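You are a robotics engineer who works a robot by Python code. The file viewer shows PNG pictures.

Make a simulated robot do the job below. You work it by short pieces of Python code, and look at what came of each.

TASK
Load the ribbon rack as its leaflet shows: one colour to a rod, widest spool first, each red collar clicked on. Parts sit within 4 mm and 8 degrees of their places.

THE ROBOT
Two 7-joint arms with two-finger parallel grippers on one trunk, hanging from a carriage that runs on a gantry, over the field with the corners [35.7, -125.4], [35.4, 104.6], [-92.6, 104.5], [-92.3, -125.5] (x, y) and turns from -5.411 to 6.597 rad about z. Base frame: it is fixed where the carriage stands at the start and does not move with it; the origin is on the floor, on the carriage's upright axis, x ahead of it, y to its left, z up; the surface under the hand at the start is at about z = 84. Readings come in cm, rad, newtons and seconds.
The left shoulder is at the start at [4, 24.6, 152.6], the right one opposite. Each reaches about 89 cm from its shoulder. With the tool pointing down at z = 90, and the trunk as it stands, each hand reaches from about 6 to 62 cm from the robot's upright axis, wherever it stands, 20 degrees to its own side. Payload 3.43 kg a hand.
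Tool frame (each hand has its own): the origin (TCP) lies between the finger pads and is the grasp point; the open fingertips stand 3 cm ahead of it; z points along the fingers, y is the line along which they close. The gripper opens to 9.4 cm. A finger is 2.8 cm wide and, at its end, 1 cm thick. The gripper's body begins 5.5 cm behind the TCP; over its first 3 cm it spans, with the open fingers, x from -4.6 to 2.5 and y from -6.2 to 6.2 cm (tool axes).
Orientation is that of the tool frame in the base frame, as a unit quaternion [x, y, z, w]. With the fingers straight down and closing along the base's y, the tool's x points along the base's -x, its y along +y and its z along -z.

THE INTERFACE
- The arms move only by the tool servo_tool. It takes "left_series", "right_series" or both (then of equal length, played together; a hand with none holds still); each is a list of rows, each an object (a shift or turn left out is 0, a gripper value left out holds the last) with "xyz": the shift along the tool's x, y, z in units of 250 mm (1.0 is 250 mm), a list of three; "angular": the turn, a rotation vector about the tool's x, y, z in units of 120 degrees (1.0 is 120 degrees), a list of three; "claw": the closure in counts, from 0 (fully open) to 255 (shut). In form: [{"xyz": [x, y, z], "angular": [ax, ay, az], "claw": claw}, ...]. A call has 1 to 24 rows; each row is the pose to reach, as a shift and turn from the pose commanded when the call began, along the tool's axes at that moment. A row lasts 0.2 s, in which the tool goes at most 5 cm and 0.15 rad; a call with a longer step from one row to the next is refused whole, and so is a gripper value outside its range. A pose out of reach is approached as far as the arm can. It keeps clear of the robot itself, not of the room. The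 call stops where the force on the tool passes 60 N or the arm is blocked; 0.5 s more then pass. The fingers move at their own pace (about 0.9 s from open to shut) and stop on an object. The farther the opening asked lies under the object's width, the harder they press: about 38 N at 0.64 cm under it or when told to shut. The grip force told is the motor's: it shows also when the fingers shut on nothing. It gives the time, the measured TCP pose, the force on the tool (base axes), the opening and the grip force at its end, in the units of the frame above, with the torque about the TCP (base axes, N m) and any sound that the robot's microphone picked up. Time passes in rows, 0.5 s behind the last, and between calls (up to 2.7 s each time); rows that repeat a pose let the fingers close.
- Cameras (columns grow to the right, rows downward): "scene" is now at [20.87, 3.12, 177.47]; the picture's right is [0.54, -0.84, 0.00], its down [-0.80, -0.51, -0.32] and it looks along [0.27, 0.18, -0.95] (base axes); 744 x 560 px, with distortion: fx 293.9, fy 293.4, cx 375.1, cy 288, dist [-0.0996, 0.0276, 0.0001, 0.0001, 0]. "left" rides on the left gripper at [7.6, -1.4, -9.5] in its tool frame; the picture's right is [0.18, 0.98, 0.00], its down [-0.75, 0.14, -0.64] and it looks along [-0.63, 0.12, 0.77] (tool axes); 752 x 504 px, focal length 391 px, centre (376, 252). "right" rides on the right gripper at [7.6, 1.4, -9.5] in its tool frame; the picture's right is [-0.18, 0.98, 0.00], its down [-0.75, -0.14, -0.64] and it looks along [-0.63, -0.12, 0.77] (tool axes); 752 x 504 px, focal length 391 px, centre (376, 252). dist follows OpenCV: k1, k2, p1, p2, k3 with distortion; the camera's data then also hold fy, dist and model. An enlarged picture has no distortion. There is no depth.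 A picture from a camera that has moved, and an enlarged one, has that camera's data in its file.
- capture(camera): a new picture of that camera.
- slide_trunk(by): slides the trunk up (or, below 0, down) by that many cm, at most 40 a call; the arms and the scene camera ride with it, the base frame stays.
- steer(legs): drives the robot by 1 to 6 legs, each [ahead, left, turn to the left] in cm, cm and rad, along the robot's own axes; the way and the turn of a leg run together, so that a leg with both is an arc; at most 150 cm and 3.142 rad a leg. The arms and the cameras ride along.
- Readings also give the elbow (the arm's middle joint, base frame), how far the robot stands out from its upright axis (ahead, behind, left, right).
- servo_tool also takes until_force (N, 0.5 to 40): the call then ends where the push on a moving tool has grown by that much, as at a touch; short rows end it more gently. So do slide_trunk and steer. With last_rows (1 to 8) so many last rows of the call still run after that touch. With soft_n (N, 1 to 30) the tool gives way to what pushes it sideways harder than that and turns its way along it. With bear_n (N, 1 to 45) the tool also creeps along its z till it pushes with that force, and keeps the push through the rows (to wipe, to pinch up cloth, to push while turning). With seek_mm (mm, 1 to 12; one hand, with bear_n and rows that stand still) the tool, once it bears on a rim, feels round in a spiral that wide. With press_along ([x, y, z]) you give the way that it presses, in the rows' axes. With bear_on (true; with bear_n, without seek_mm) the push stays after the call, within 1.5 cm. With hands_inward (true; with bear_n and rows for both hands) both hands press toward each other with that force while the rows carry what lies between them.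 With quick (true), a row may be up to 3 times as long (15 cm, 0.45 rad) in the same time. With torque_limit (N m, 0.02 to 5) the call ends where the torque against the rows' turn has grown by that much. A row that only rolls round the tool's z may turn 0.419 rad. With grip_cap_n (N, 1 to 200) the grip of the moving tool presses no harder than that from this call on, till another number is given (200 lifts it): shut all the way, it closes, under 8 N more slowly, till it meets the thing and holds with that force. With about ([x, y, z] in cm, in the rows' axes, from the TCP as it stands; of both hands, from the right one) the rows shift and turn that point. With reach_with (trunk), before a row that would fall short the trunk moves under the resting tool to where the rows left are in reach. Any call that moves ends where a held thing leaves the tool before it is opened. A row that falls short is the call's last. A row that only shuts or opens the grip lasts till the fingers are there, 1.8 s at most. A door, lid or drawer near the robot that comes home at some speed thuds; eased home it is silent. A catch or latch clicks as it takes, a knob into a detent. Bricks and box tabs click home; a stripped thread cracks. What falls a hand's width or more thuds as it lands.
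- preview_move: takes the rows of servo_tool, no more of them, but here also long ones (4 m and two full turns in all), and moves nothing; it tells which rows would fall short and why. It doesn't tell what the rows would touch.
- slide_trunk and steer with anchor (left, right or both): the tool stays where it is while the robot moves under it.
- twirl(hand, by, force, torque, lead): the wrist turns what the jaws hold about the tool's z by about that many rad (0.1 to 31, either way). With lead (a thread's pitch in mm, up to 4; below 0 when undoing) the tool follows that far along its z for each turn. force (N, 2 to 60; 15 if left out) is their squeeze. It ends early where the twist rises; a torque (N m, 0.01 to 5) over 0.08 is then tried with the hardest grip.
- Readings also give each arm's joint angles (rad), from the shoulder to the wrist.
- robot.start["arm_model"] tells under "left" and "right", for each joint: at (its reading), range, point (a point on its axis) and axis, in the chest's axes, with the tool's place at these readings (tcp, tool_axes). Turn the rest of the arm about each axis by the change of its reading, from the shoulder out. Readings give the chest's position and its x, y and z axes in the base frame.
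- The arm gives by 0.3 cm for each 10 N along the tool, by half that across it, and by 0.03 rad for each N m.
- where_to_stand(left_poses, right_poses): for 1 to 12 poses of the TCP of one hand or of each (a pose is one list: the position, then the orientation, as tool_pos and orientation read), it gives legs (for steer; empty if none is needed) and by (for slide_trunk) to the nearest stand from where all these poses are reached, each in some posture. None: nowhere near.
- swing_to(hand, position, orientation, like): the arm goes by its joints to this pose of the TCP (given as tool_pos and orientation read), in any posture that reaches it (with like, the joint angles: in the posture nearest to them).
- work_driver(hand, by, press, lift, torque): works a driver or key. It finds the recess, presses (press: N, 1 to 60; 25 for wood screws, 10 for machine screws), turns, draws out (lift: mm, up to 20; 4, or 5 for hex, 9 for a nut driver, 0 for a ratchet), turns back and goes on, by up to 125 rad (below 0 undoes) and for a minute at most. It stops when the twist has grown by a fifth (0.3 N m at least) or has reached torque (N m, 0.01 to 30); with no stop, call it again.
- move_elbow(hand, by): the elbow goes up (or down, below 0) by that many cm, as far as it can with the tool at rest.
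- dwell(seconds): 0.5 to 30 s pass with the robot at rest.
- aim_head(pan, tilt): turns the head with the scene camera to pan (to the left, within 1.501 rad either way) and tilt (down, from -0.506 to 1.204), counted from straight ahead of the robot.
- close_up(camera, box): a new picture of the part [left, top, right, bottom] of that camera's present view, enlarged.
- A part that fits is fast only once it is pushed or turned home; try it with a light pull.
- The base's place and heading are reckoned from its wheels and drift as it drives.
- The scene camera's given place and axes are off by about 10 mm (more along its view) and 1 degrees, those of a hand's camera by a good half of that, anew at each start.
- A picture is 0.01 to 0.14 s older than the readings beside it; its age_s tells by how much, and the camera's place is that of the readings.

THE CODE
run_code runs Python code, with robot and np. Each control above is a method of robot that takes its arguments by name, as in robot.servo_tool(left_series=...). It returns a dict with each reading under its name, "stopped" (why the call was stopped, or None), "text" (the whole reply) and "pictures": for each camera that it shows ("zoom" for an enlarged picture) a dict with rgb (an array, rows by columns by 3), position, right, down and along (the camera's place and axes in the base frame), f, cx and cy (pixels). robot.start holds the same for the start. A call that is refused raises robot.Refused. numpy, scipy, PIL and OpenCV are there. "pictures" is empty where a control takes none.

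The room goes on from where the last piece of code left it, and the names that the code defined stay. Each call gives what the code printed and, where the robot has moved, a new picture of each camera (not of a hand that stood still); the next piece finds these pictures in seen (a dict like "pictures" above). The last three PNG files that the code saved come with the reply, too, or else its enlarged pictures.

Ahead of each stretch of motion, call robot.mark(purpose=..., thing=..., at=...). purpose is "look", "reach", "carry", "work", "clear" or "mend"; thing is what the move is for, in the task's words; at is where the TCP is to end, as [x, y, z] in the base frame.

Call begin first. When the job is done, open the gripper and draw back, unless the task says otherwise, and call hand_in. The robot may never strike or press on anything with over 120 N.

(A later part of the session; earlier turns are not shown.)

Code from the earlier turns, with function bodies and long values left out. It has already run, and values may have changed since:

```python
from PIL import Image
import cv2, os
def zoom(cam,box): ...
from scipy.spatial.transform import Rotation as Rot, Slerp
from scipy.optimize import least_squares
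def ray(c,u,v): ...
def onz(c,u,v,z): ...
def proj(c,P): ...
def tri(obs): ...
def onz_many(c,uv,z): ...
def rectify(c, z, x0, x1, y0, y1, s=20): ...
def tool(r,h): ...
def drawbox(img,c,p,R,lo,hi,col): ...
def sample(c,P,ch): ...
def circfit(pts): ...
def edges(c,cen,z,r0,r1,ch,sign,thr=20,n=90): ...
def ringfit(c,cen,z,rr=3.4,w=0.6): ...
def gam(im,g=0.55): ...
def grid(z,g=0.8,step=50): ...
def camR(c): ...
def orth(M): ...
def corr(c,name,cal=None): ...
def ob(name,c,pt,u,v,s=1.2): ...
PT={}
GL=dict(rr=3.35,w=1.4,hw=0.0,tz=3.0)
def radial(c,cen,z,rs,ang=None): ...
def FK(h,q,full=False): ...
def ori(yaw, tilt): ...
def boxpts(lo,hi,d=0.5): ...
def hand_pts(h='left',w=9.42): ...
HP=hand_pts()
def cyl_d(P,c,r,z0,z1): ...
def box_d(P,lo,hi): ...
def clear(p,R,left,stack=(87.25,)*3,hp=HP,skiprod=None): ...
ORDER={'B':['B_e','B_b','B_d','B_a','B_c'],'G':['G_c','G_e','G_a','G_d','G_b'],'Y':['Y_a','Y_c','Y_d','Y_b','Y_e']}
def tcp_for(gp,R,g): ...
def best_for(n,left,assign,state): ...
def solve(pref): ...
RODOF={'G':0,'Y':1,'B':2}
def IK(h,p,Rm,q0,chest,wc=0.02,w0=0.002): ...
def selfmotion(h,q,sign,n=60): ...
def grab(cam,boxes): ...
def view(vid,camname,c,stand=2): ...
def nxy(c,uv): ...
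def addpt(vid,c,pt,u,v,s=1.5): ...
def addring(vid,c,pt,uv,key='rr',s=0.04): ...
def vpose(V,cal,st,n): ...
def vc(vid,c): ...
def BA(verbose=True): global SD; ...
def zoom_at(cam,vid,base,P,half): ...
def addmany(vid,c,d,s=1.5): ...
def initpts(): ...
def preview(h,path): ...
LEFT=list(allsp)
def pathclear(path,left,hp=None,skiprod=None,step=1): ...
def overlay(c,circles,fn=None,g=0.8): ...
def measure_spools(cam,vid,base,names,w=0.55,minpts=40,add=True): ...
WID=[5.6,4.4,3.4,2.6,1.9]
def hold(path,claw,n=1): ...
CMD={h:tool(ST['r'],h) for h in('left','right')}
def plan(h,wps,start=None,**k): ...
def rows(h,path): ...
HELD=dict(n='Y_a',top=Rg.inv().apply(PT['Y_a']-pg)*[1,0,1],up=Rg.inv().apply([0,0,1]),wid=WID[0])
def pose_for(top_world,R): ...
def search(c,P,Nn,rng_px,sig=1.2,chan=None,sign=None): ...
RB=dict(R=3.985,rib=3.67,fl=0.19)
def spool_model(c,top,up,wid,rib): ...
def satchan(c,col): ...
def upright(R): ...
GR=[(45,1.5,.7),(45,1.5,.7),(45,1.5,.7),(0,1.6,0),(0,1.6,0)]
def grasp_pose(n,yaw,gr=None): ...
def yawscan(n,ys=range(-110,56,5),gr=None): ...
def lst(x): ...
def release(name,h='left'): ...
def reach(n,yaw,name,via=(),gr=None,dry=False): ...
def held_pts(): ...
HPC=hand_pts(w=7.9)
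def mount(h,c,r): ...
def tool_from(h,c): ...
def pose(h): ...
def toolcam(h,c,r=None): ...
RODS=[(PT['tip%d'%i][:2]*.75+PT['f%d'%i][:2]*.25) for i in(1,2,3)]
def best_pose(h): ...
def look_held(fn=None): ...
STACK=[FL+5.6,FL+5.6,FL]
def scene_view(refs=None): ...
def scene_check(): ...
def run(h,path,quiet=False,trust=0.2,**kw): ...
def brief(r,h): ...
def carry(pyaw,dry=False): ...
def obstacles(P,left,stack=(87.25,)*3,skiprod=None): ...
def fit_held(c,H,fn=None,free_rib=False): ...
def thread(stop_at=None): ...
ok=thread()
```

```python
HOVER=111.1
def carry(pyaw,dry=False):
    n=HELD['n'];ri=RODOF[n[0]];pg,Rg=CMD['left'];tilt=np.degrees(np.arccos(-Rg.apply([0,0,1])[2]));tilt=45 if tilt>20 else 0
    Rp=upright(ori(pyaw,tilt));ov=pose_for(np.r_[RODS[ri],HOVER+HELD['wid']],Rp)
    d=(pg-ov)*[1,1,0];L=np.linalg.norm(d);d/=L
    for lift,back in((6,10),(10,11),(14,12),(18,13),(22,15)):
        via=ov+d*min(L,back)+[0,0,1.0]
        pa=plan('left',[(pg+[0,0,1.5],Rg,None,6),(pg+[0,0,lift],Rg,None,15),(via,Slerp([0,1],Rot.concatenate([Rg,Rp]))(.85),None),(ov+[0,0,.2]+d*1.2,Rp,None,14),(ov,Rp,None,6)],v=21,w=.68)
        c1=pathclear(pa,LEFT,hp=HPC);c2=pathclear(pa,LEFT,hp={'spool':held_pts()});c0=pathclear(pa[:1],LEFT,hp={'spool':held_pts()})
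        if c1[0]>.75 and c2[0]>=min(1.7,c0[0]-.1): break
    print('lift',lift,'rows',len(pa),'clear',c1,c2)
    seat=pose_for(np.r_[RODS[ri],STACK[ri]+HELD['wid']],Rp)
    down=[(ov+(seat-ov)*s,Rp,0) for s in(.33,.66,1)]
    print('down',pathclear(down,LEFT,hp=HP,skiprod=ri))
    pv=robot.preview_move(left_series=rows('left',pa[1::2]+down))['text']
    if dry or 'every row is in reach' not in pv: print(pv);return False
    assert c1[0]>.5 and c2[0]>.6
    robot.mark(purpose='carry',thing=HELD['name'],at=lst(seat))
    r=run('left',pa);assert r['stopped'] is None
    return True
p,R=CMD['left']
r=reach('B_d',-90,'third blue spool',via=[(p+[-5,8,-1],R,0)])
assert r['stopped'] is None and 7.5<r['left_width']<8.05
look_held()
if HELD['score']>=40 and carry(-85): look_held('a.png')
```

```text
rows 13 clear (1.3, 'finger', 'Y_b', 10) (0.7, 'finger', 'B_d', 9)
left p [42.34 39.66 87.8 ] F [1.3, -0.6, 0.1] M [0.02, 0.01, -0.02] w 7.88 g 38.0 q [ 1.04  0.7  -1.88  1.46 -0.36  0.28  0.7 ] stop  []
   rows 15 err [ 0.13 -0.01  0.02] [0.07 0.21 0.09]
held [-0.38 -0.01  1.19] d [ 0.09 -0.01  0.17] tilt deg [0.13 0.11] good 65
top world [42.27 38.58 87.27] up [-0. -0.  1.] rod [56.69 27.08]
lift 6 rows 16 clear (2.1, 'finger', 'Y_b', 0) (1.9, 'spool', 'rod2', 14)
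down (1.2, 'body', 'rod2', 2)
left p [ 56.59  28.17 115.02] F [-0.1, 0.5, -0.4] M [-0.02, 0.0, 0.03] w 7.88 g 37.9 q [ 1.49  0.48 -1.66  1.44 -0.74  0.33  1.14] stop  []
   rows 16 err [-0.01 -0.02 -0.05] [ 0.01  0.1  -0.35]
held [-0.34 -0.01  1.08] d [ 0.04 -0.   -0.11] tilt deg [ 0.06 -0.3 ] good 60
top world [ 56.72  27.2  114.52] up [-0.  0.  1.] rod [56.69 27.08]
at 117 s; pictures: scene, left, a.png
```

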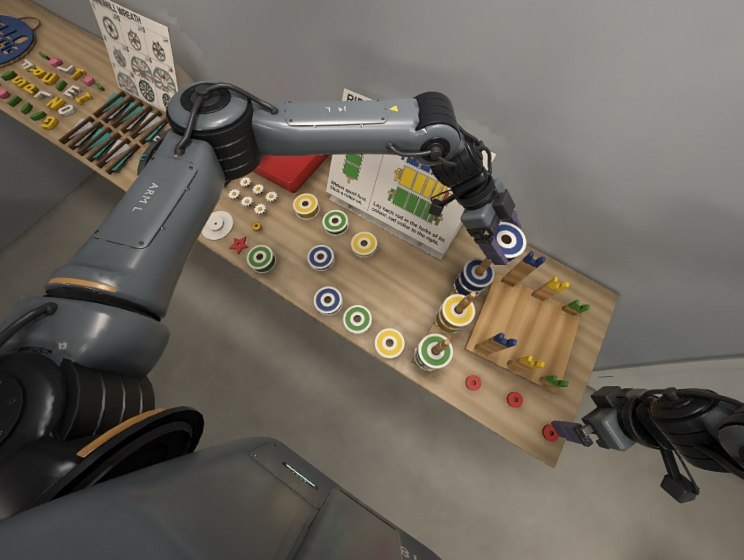

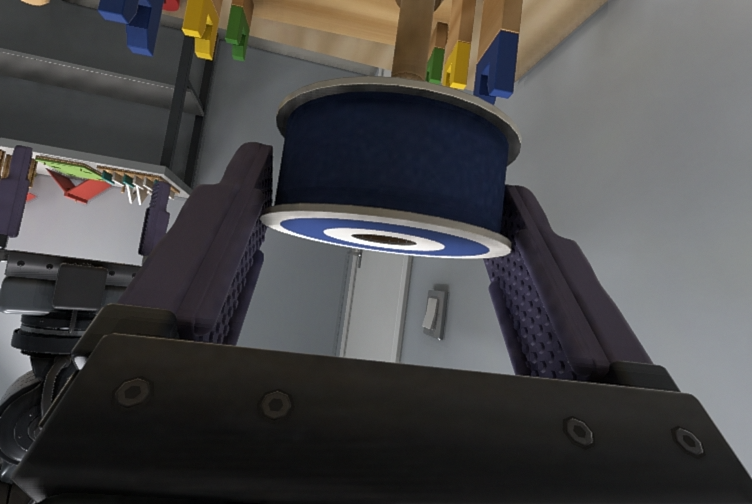

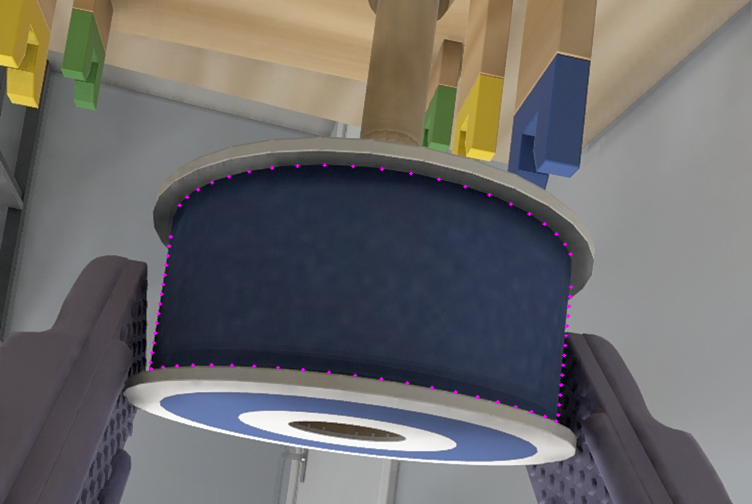

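```python
def fetch(n,yaw,name,pyaw,via=()):
    r=reach(n,yaw,name,via=via)
    assert r['stopped'] is None and 7.5<r['left_width']<8.05
    look_held();assert HELD['score']>=40
    if carry(pyaw): look_held('a.png')
assert thread()
release('third blue spool')
fetch('G_a',-65,'third green spool',-70)
```

```text
scene ring diff [-0.03 -0.16  0.  ] r 3.386 n 54
meas-cmd [ 0.04 -0.07 -0.02]
left p [ 56.66  28.06 101.25] F [0.0, -0.3, 1.4] M [0.07, -0.03, -0.03] w 7.88 g 37.7 q [ 1.28  0.38 -1.76  1.21 -0.57  0.33  0.97] stop stopped in row 14 (left hand): the force on the tool changed by as much as  []
   rows 14 err [ 0.05 -0.03  0.  ] [-0.17 -0.18 -0.03]
bottom z 97.33 seat 97.25 xy [ 0.02 -0.06]
rows 23 clear (3.0, 'cam', 'bits', 22) (0.7, 'finger', 'G_a', 19)
left p [37.3  72.05 98.09] F [1.3, -0.4, 0.1] M [0.01, 0.01, -0.04] w 9.39 g 0.1 q [ 1.08  1.46 -1.82  1.62 -0.43  0.59  0.6 ] stop  []
   rows 13 err [-0.38  0.24  0.07] [-0.08 -0.24  0.24]
left p [31.51 84.55 87.83] F [0.3, 0.3, 0.1] M [-0.01, 0.02, 0.03] w 7.87 g 38.2 q [ 0.78  1.3  -1.95  1.1   0.08  0.91  0.73] stop  []
   rows 12 err [-0.04 -0.03  0.04] [0.13 0.31 0.  ]
held [-0.49 -0.    1.15] d [-0.02 -0.    0.12] tilt deg [-0.1   0.07] good 67
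top world [31.97 83.58 87.31] up [ 0. -0.  1.] rod [33.77 27.11]
lift 6 rows 23 clear (3.1, 'cam', 'bits', 0) (1.9, 'spool', 'rod0', 21)
down (1.2, 'body', 'rod0', 2)
left p [ 33.41  28.17 114.91] F [0.4, -0.5, 0.1] M [0.0, -0.03, -0.03] w 7.87 g 38.2 q [ 1.37  0.74 -1.66  2.37 -0.7  -0.48  1.66] stop  []
   rows 23 err [ 0.04 -0.02 -0.06] [ 0.16 -0.24  0.14]
held [-0.44 -0.    1.05] d [ 0.04 -0.   -0.1 ] tilt deg [ 0.03 -0.38] good 57
top world [ 33.69  27.25 114.5 ] up [-0.01  0.    1.  ] rod [33.77 27.11]
at 137 s; pictures: scene, left, a.png
```

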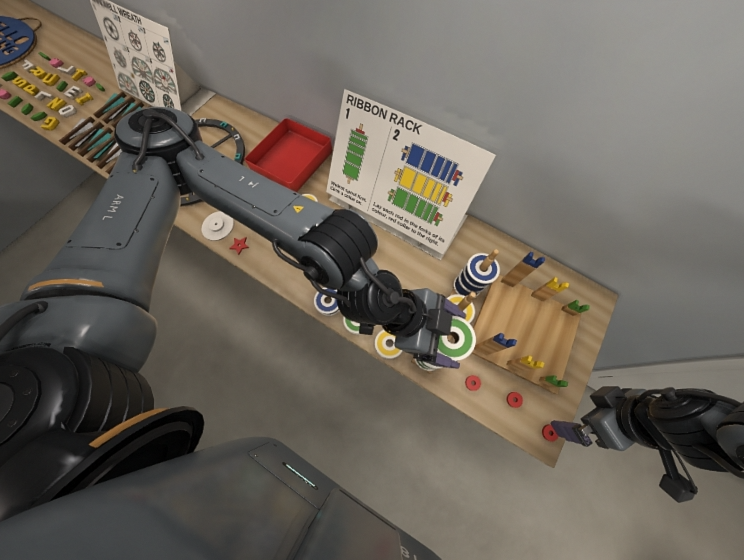

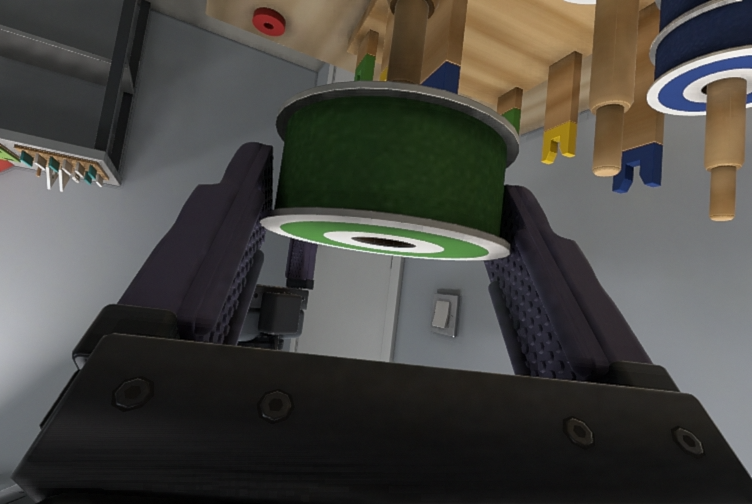

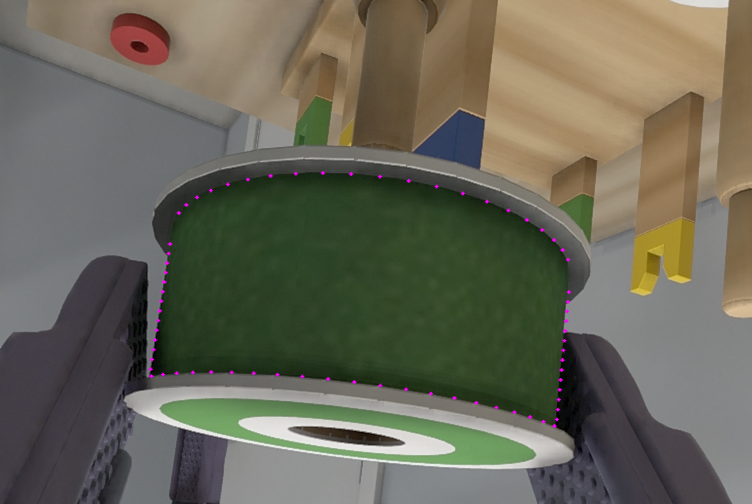

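```python
def reach(n,yaw,name,via=(),gr=None,dry=False):
    g,R=grasp_pose(n,yaw,gr);zt=R.apply([0,0,1]);vertical=zt[2]<-.9
    wps=list(via)+([(g+[0,0,7],R,0),(g+[0,0,2.5],R,0,12),(g,R,0,6)] if vertical else [(g-zt*3+[0,0,5],R,0),(g-zt*1+[0,0,2],R,0,12),(g,R,0,7)])
    for v,w in((20,.65),(22,.7),(24,.73)):
        pa=plan('left',wps,v=v,w=w)
        if len(pa)<=22: break
    c1=pathclear(pa,[m for m in LEFT if m!=n]);c2=pathclear(pa,[n]);print('rows',len(pa),'clear',c1,c2)
    pv=robot.preview_move(left_series=rows('left',pa[-24:] if len(pa)<=24 else pa[::-2][::-1]))['text']
    if dry or 'every row is in reach' not in pv: print(pv);return
    assert c1[0]>=.55 and c2[0]>=.4
    robot.mark(purpose='reach',thing=name,at=lst(g))
    r=run('left',hold(hold(pa,0),75) if len(pa)<=22 else hold(pa,75))
    pg,Rg=best_pose('left');LEFT.remove(n)
    HELD.update(n=n,top=Rg.inv().apply(PT[n]-pg)*[1,0,1],up=Rg.inv().apply([0,0,1]),wid=WID[ORDER[n[0]].index(n)],name=name)
    return r
assert thread()
release('third green spool')
yawscan('Y_d',range(-45,11,5))
reach('Y_d',-15,'third yellow spool',dry=True)
```

```text
scene ring diff [-0.03 -0.14  0.  ] r 3.388 n 61
meas-cmd [-0.07 -0.02 -0.02]
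left p [ 33.34  28.1  101.05] F [0.0, -0.9, 1.9] M [0.01, 0.0, 0.01] w 7.87 g 37.6 q [ 1.06  0.72 -1.81  2.12 -0.33 -0.51  1.18] stop stopped in row 14 (left hand): the force on the tool changed by as much as  []
   rows 14 err [-0.07  0.01  0.  ] [-0.18 -0.02 -0.04]
bottom z 97.27 seat 97.25 xy [-0.06 -0.04]
Y_d -45:0.4c -40:0.6c -35:1.1c -30:1.2c -25:1.2f -20:1.2f -15:1.4f -10:1.6f -5:1.5f 0:1.5f 5:1.2f 10:1.1f
rows 21 clear (1.4, 'finger', 'tray', 19) (0.7, 'finger', 'Y_d', 17)
every row is in reach
at 145 s; pictures: scene, left, 270_zoom.png
```

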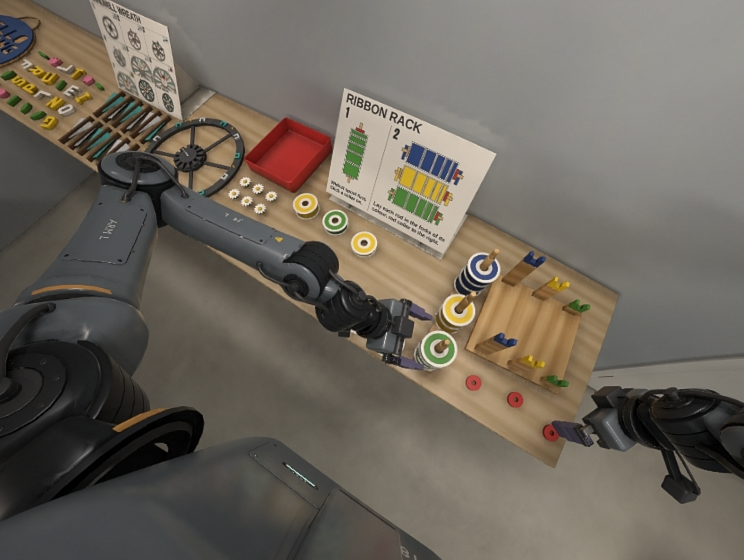

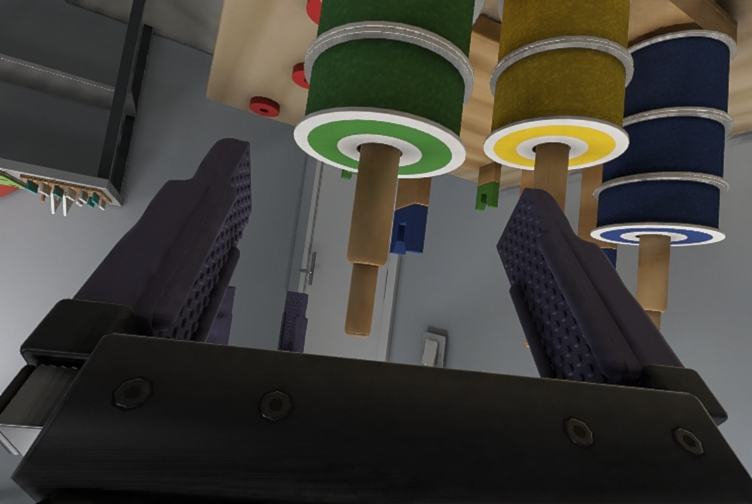

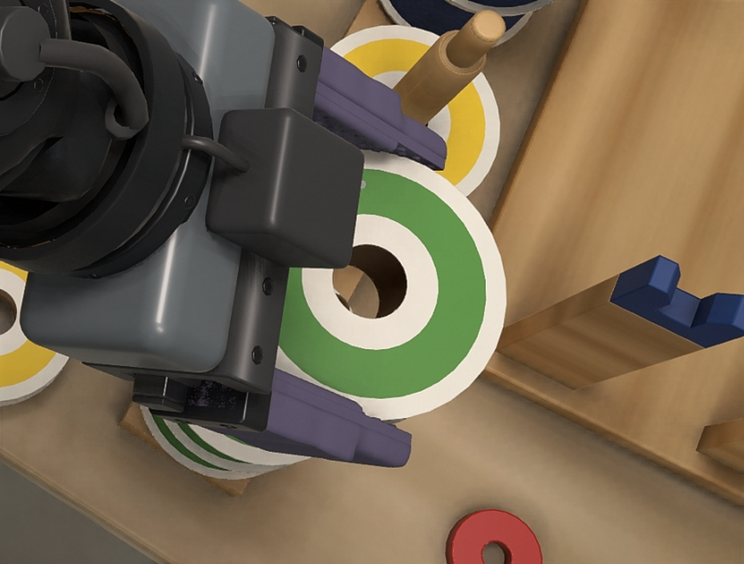

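```python
fetch('Y_d',-12,'third yellow spool',-75)
```

```text
rows 21 clear (1.5, 'finger', 'G_d', 20) (0.7, 'finger', 'Y_d', 17)
left p [53.31 83.55 87.85] F [0.9, 0.0, 0.9] M [0.02, -0.01, -0.01] w 7.91 g 37.5 q [ 0.84  1.07 -1.75  1.06  0.11  0.16  1.51] stop  []
   rows 23 err [0.01 0.02 0.06] [-0.06  0.08  0.16]
held [-0.47 -0.01  1.07] d [ 0.02 -0.01  0.04] tilt deg [ 0.12 -0.29] good 69
top world [54.35 83.29 87.39] up [-0.01 -0.    1.  ] rod [45.2 27.1]
lift 6 rows 23 clear (2.2, 'finger', 'tray', 0) (1.9, 'spool', 'rod1', 21)
down (0.8, 'finger', 'stack0', 2)
left p [ 44.85  28.21 115.03] F [0.6, -0.1, 0.2] M [0.02, -0.02, 0.02] w 7.86 g 37.9 q [ 1.43  0.69 -1.65  1.99 -0.68 -0.11  1.44] stop  []
   rows 23 err [-0.08  0.06  0.1 ] [ 0.12 -0.01 -0.16]
held [-0.45 -0.    1.05] d [ 0.02  0.01 -0.02] tilt deg [0.01 0.06] good 56
top world [ 45.13  27.21 114.56] up [ 0. -0.  1.] rod [45.2 27.1]
at 156 s; pictures: scene, left, a.png
```

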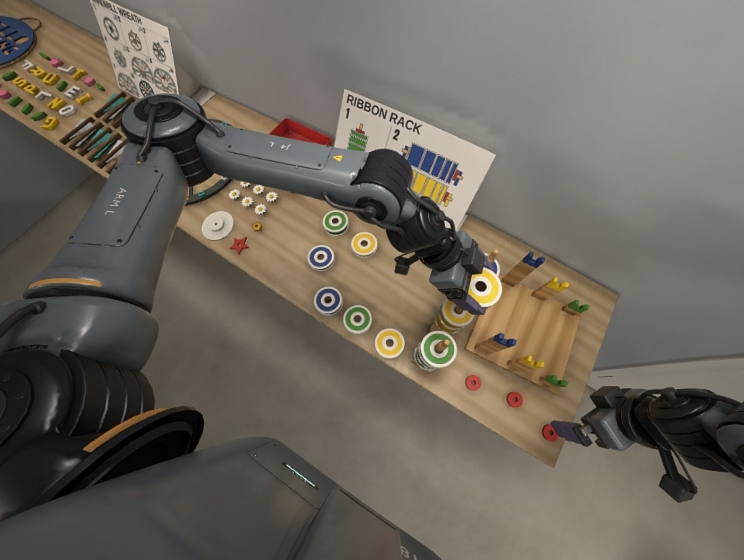

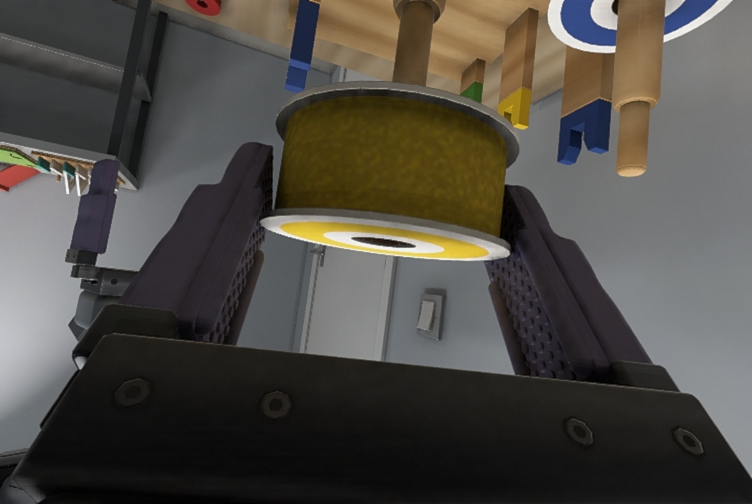

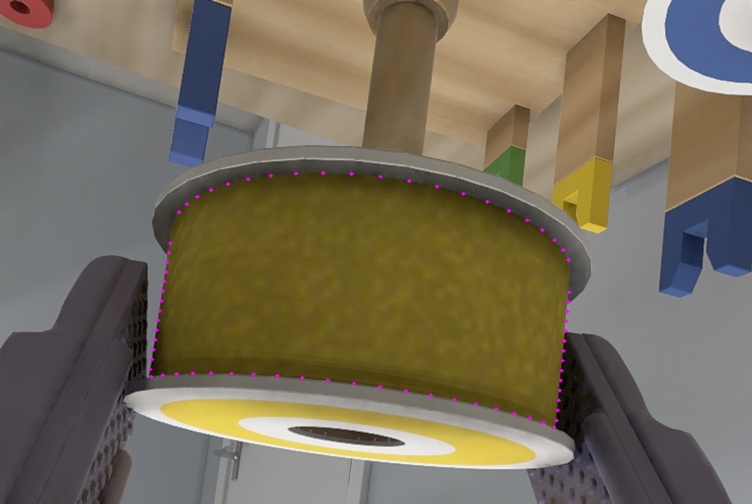

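```python
assert thread()
release('third yellow spool')
GR[3]=(0,1.2,0);GR[4]=(0,1.5,0)
def fit_top(fn=None):
    c=toolcam('left',zoom('left',[200,20,600,300]));ch=satchan(c,HELD['n'][0]);top0,up0=HELD['top'].copy(),HELD['up'].copy();best=None
    th=np.linspace(0,2*np.pi,48,endpoint=False)
    def un(x): return top0+x[:3],Rot.from_rotvec([x[3],x[4],0]).apply(up0)
    def model(x):
        top,up=un(x);e1=np.cross(up,[0,1,0]);e1/=np.linalg.norm(e1);e2=np.cross(up,e1);rv=np.outer(np.cos(th),e1)+np.outer(np.sin(th),e2)
        return np.vstack([top+GL['rr']*rv,top+2.0*rv]),np.vstack([rv,-rv])
    for dz in(0,.5,1,-.5):
        x=np.zeros(5);x[2]=dz
        for rg in(10,5,2.5):
            P,N=model(x);q,n,b,ok=search(c,P,N,rg*c['f']/391,chan=ch,sign=-1);ok&=b>1.5
            f=lambda x:np.r_[(((proj(c,model(x)[0])-q)*n).sum(1)*391/c['f'])[ok],x[3:]/.05]
            x=least_squares(f,x,loss='cauchy',f_scale=.5).x
        score=(np.abs(f(x)[:-2])<.5).sum()
        if best is None or score>best[0]: best=(score,x)
        if score>=65: break
    score,x=best;top,up=un(x);HELD['score']=score
    if fn:
        im=gam(c['rgb'],.7).copy()
        for u,v in proj(c,model(x)[0]): cv2.circle(im,(int(u*8),int(v*8)),10,(255,0,255),-1,cv2.LINE_AA,3)
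        Image.fromarray(im).save(fn)
    print('held',top,'d',x[:3],'tilt deg',np.degrees(x[3:]),'good',score)
    return top,up
for n in('Y_b','B_a','G_d'): yawscan(n,range(-110,11,10))
reach('Y_b',-65,'fourth yellow spool',dry=True)
```

```text
scene ring diff [-0.22 -0.02  0.  ] r 3.421 n 50
meas-cmd [-0.16  0.06  0.04]
left p [ 45.12  28.06 101.11] F [0.8, 0.4, 1.3] M [0.0, -0.02, 0.02] w 7.86 g 38.4 q [ 1.2   0.61 -1.77  1.77 -0.45 -0.13  1.18] stop stopped in row 14 (left hand): the force on the tool changed by as much as  []
   rows 14 err [ 0.19 -0.06  0.  ] [-0.    0.01  0.01]
bottom z 97.17 seat 97.25 xy [ 0.23 -0.01]
Y_b -110:0.3b -100:1.0b -90:1.6b -80:1.9b -70:1.9b -60:1.5b -50:0.8b -40:0.1b -30:-0.8b -20:-1.0b -10:-0.4b 0:0.2b 10:0.4f
B_a -110:4.1f -100:5.0f -90:5.5f -80:4.8f -70:4.1f -60:3.3f -50:2.3f -40:1.4f -30:0.7f -20:0.2f -10:0.2f 0:0.3f 10:0.2f
G_d -110:-0.0f -100:-0.0f -90:0.1f -80:-0.0f -70:-0.0f -60:0.2f -50:0.5f -40:1.1f -30:1.8f -20:2.1f -10:2.2f 0:2.1f 10:2.1f
rows 14 clear (-0.6, 'finger', 'stack0', 3) (-0.6, 'finger', 'stack0', 3)
every row is in reach
at 164 s; pictures: scene, left, 289_zoom.png
```

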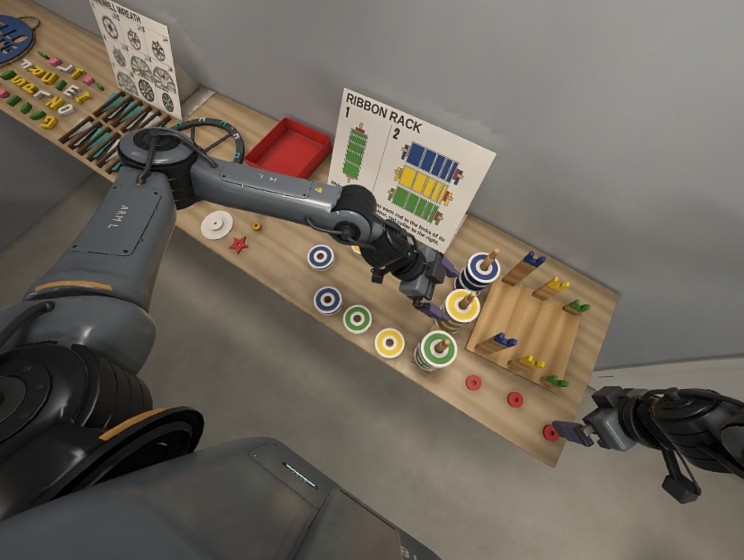

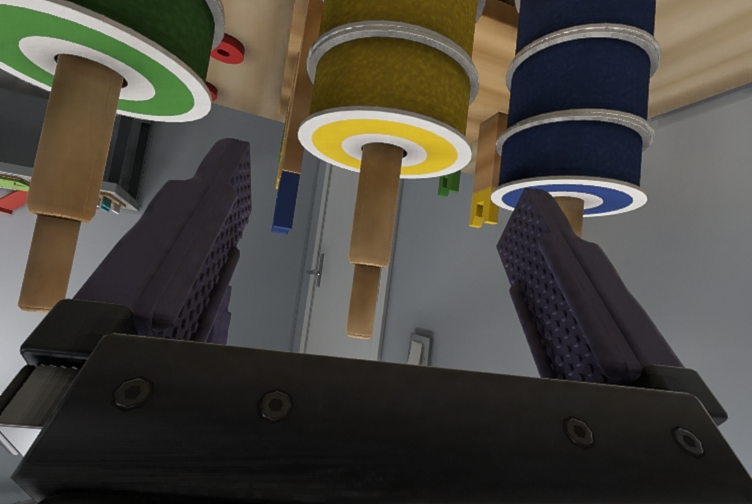

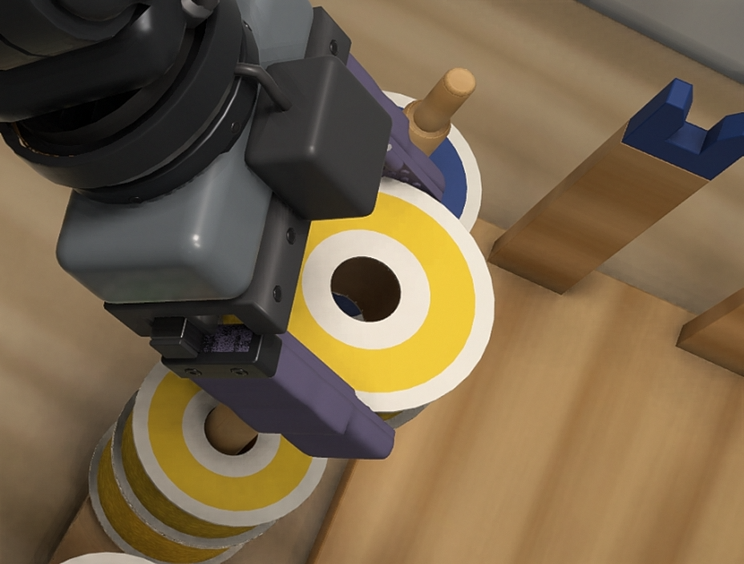

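```python
r=reach('Y_b',-75,'fourth yellow spool',via=[([37,41,101],ori(-75,22),0)])
assert r['stopped'] is None and 7.5<r['left_width']<8.05
look_held('a.png')
carry(-70,dry=True)
```

```text
rows 13 clear (1.9, 'body', 'stack0', 8) (0.7, 'finger', 'Y_b', 9)
left p [31.11 37.49 87.91] F [0.5, -0.2, -0.2] M [0.05, 0.0, 0.0] w 7.73 g 38.1 q [ 1.19  0.35 -2.01  1.76 -1.06 -0.46  1.63] stop  []
   rows 15 err [-0.08 -0.01  0.09] [-0.16 -0.02  0.02]
held [ 0.05 -0.01  1.31] d [ 0.02 -0.01  0.02] tilt deg [ 0.11 -0.05] good 96
top world [31.23 37.54 86.6 ] up [0. 0. 1.] rod [45.2 27.1]
lift 14 rows 17 clear (1.9, 'body', 'stack0', 0) (1.9, 'spool', 'rod1', 15)
down (0.8, 'body', 'rod1', 2)
every row is in reach
at 168 s; pictures: scene, left, a.png
```

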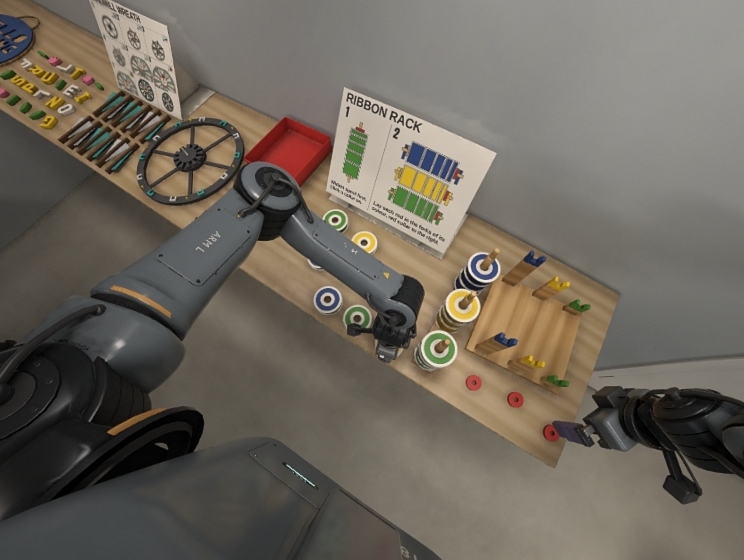

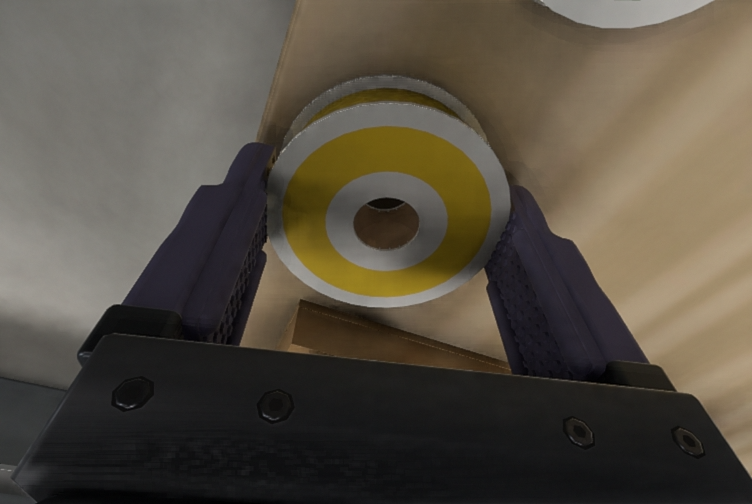

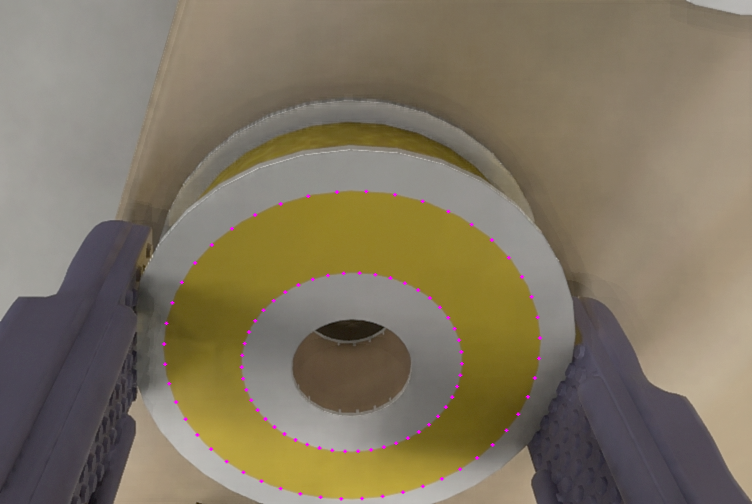

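```python
def release(name,h='left'):
    p,R=CMD[h];zt=R.apply([0,0,1]);vertical=zt[2]<-.9
    wps=[(p+[0,0,2]+R.apply([.7,0,0]),R,0,10),(p+[0,0,4]+R.apply([7,0,0]),R,0)] if vertical else [(p-zt*7,R,0)]
    robot.mark(purpose='clear',thing=name,at=lst(wps[-1][0]))
    pa=[(p,R,0)]+plan(h,wps,v=14,blend=2,claw0=0)
    return run(h,pa,quiet=True)
if carry(-70): look_held('a.png')
```

```text
lift 14 rows 17 clear (1.9, 'body', 'stack0', 0) (1.9, 'spool', 'rod1', 15)
down (0.8, 'body', 'rod1', 2)
left p [ 45.29  27.   115.05] F [0.5, 0.3, -0.3] M [-0.01, -0.01, 0.0] w 7.73 g 37.9 q [ 1.89  0.05 -1.97  1.59 -1.18  0.3   1.88] stop  []
   rows 17 err [ 0.06 -0.06  0.04] [ 0.07 -0.17 -0.05]
held [ 0.05 -0.01  1.31] d [-0. -0. -0.] tilt deg [-0.03  0.03] good 96
top world [ 45.29  27.07 113.82] up [-0. -0.  1.] rod [45.2 27.1]
at 172 s; pictures: scene, left, a.png
```

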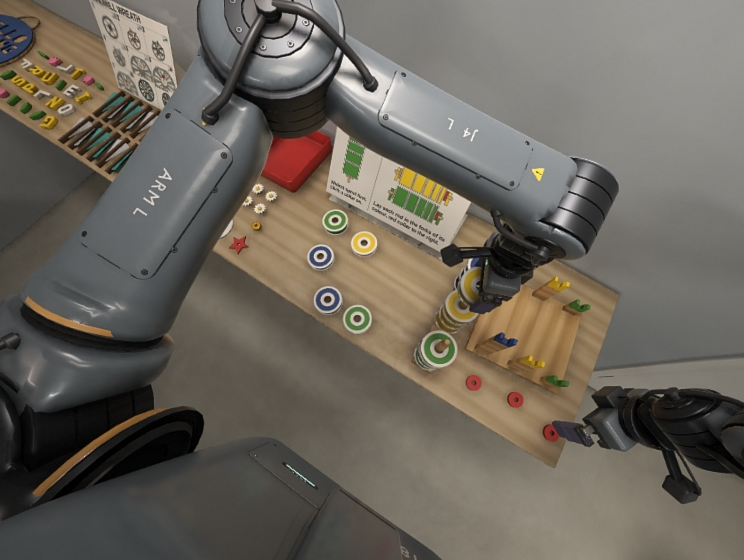

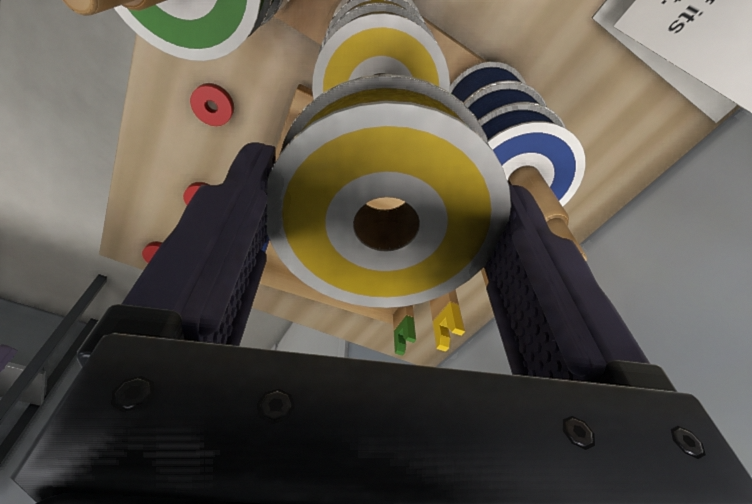

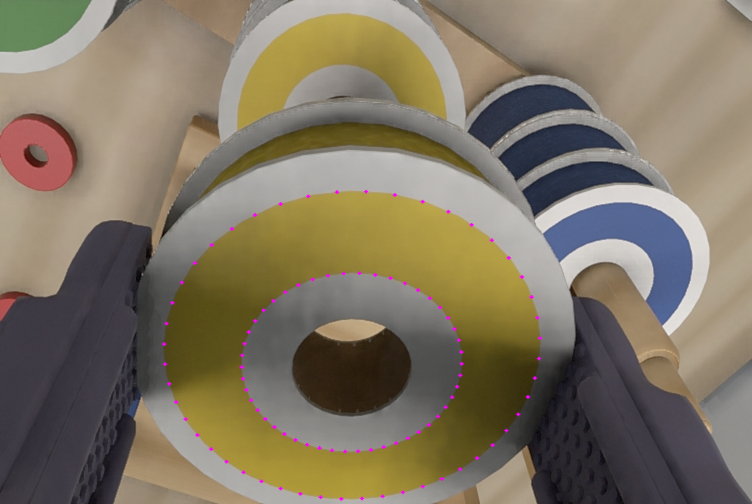

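```python
_sc=scene_check
def scene_check(): return np.zeros(3) if HELD['up'][2]<-.9 else _sc()
assert thread()
release('fourth yellow spool')
p,R=CMD['left']
fetch('B_a',-70,'fourth blue spool',-65,via=[(p+[-3,8,-1],R,0)])
```

```text
meas-cmd [ 0.08 -0.02  0.11]
left p [ 45.43  27.04 104.69] F [-0.3, 0.9, 0.7] M [0.02, 0.04, -0.03] w 7.73 g 38.5 q [ 1.7   0.   -2.08  1.48 -1.08  0.17  1.84] stop stopped in row 12 (left hand): the force on the tool changed by as much as  []
   rows 12 err [ 0.2  -0.03  0.  ] [ 0.08 -0.03 -0.01]
bottom z 100.83 seat 100.65 xy [0.16 0.02]
rows 15 clear (4.1, 'finger', 'G_b', 12) (0.7, 'finger', 'B_a', 11)
left p [32.14 58.43 87.77] F [-0.4, 0.7, -0.1] M [0.02, -0.02, -0.05] w 7.74 g 37.7 q [ 1.28  0.9  -2.17  1.87 -0.81 -0.4   1.22] stop  []
   rows 17 err [-0.05 -0.17 -0.05] [ 0.    0.   -0.05]
held [ 0.16 -0.01  1.12] d [ 0.02 -0.01 -0.13] tilt deg [ 0.18 -0.07] good 94
top world [32.02 58.56 86.75] up [0. 0. 1.] rod [56.69 27.08]
lift 6 rows 19 clear (4.0, 'finger', 'G_b', 0) (1.9, 'spool', 'rod2', 17)
down (0.6, 'body', 'rod2', 2)
left p [ 56.71  26.94 114.79] F [-0.3, 0.2, -0.3] M [-0.01, -0.03, 0.02] w 7.74 g 38.0 q [ 1.8  -0.13 -2.08  0.98 -1.24  0.49  1.58] stop  []
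   rows 19 err [-0.05  0.   -0.03] [-0.36  0.04  0.16]
held [ 0.16 -0.01  1.12] d [0. 0. 0.] tilt deg [0.02 0.05] good 95
top world [ 56.64  27.11 113.7 ] up [0.   0.01 1.  ] rod [56.69 27.08]
at 187 s; pictures: scene, left, a.png
```

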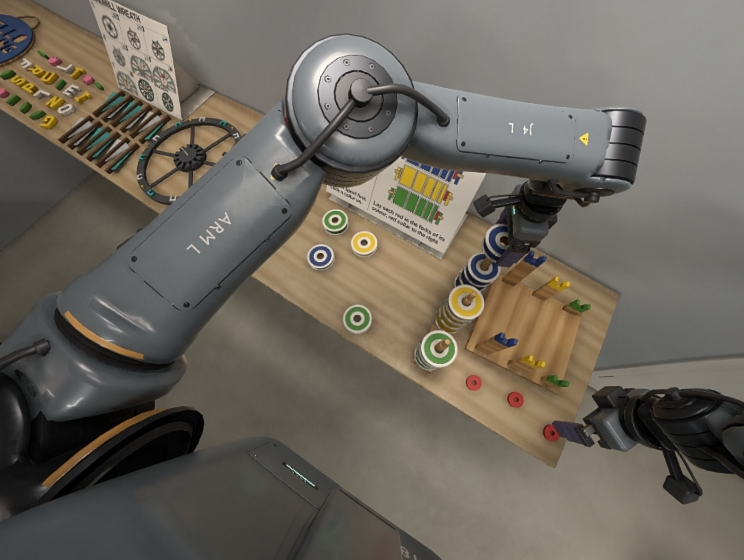

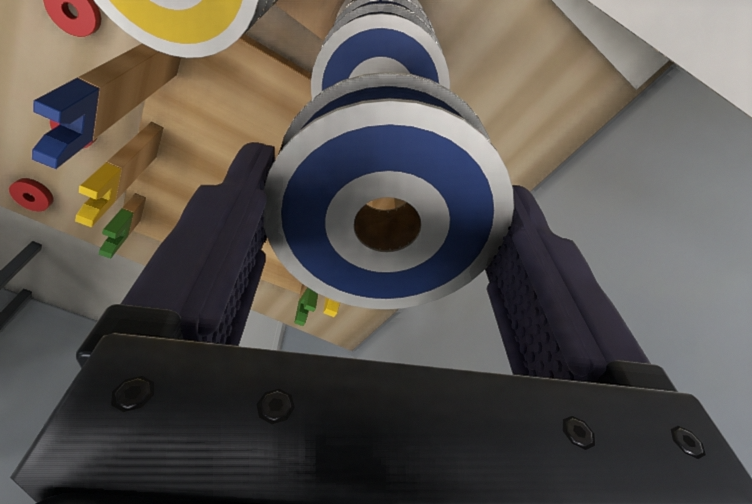

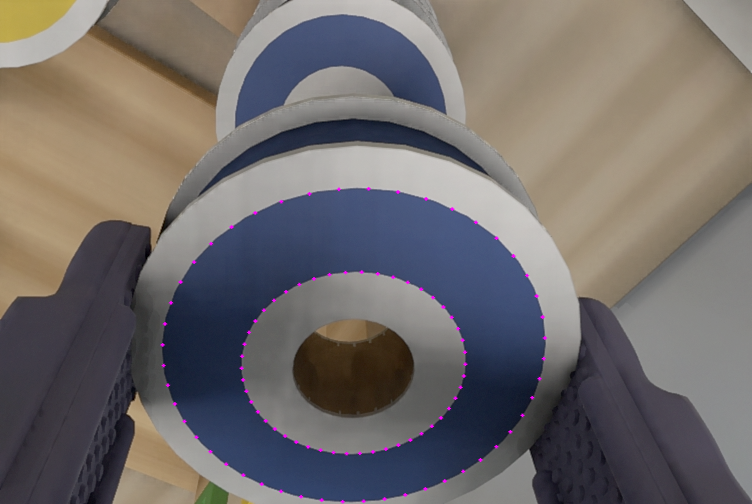

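```python
assert thread()
release('fourth blue spool')
p,R=CMD['left']
fetch('G_d',-28,'fourth green spool',-75,via=[(p+[-2,8,-1],R,0)])
```

```text
meas-cmd [-0.03  0.03  0.01]
left p [ 56.82  26.99 104.41] F [-0.1, 0.6, 0.6] M [-0.03, 0.04, 0.01] w 7.74 g 37.8 q [ 1.6  -0.18 -2.15  0.85 -1.13  0.39  1.56] stop stopped in row 12 (left hand): the force on the tool changed by as much as  []
   rows 12 err [0.06 0.05 0.  ] [-0.04 -0.11  0.09]
bottom z 100.75 seat 100.65 xy [0.03 0.11]
rows 18 clear (1.9, 'finger', 'leaf', 17) (0.7, 'finger', 'G_d', 14)
left p [54.5  71.76 88.12] F [0.0, -1.1, 0.0] M [0.04, -0.02, 0.01] w 7.69 g 37.8 q [ 1.31  0.6  -2.15  0.86 -0.85  0.27  1.5 ] stop  []
   rows 20 err [-0.   -0.04  0.29] [ 0.25  0.06 -0.02]
held [ 0.12 -0.01  1.45] d [ 0.04 -0.01 -0.05] tilt deg [0.06 0.01] good 96
top world [54.45 71.78 86.68] up [0. 0. 1.] rod [33.77 27.11]
lift 6 rows 21 clear (2.3, 'finger', 'leaf', 0) (1.9, 'spool', 'rod0', 19)
down (1.0, 'body', 'rod0', 2)
left p [ 33.86  26.78 115.39] F [0.7, 0.4, 0.6] M [-0.01, -0.01, -0.01] w 7.68 g 37.9 q [ 1.89  0.09 -1.86  1.98 -1.21  0.19  2.14] stop  []
   rows 21 err [ 0.06 -0.21  0.24] [-0.1  -0.1  -0.05]
held [ 0.12 -0.01  1.45] d [-0. -0. -0.] tilt deg [0.03 0.01] good 96
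top world [ 33.85  26.9  113.87] up [-0.  0.  1.] rod [33.77 27.11]
at 203 s; pictures: scene, left, a.png
```

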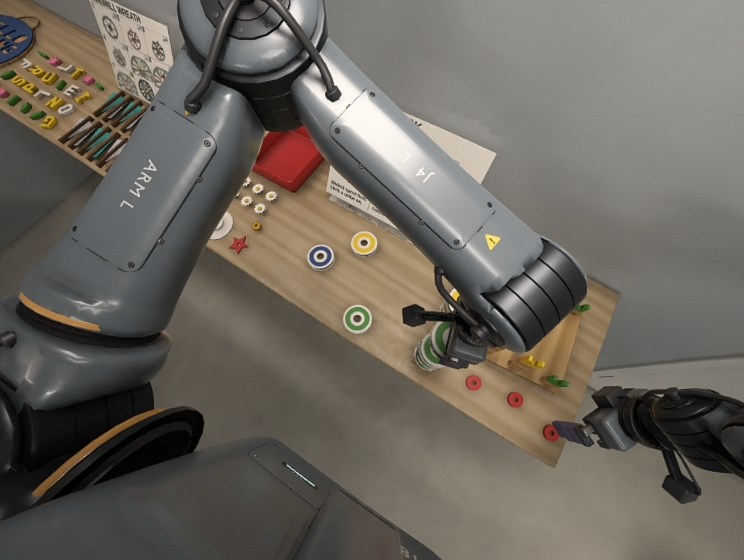

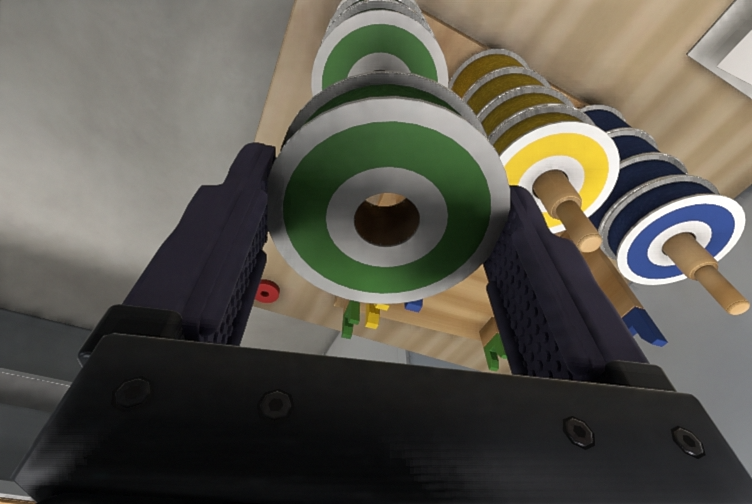

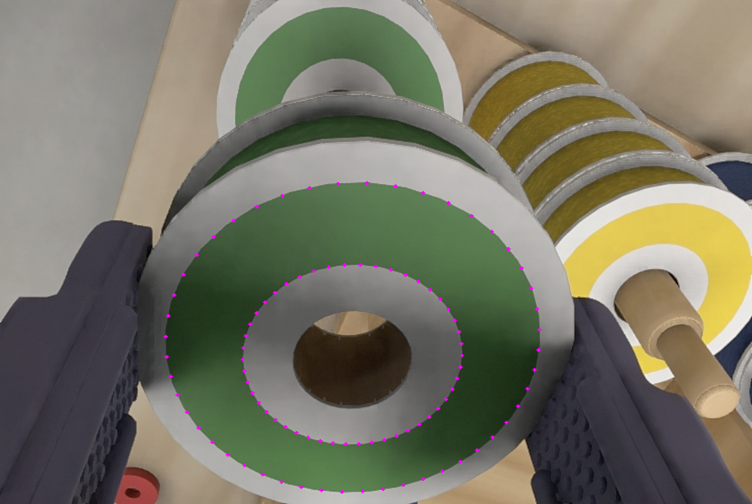

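```python
assert thread()
release('fourth green spool')
print(PT['G_b'],PT['B_c'],PT['Y_e'])
p,R=CMD['left']
fetch('G_b',-75,'thinnest green spool',-75,via=[(p+[-1,7,-1],R,0)])
```

```text
meas-cmd [ 0.07 -0.15  0.12]
left p [ 33.77  27.01 104.87] F [0.0, 1.2, 1.9] M [0.04, 0.0, 0.0] w 7.68 g 38.1 q [ 1.72  0.02 -2.04  1.88 -1.09  0.    2.09] stop stopped in row 12 (left hand): the force on the tool changed by as much as  []
   rows 12 err [-0.03  0.02  0.  ] [-0.03  0.02 -0.03]
bottom z 100.78 seat 100.65 xy [-0.04  0.02]
[32.2  48.6  85.93] [42.19 68.63 85.92] [52.94 59.96 85.92]
rows 13 clear (4.3, 'finger', 'stack0', 0) (0.7, 'finger', 'G_b', 10)
left p [32.12 48.7  87.47] F [-0.2, -0.1, -0.2] M [0.03, 0.0, -0.03] w 7.64 g 37.7 q [ 1.3   0.61 -2.19  1.86 -0.87 -0.42  1.42] stop  []
   rows 15 err [-0.08  0.1   0.04] [-0.02  0.16 -0.05]
held [-0.09 -0.01  1.46] d [ 0.07 -0.01 -0.1 ] tilt deg [ 0.1  -0.05] good 96
top world [32.12 48.65 86.03] up [0. 0. 1.] rod [33.77 27.11]
lift 6 rows 16 clear (3.9, 'finger', 'rod0', 13) (1.9, 'spool', 'rod0', 14)
down (1.6, 'finger', 'stack1', 2)
left p [ 33.66  27.45 114.53] F [0.8, 0.5, 0.1] M [-0.03, -0.01, -0.01] w 7.64 g 38.1 q [ 1.86  0.1  -1.85  1.98 -1.23  0.16  2.13] stop  []
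   rows 16 err [-0.1   0.26  0.07] [-0.19  0.09 -0.05]
held [-0.09 -0.01  1.45] d [-0. -0. -0.] tilt deg [0.02 0.01] good 96
top world [ 33.77  27.36 113.07] up [0. 0. 1.] rod [33.77 27.11]
at 218 s; pictures: scene, left, a.png
```

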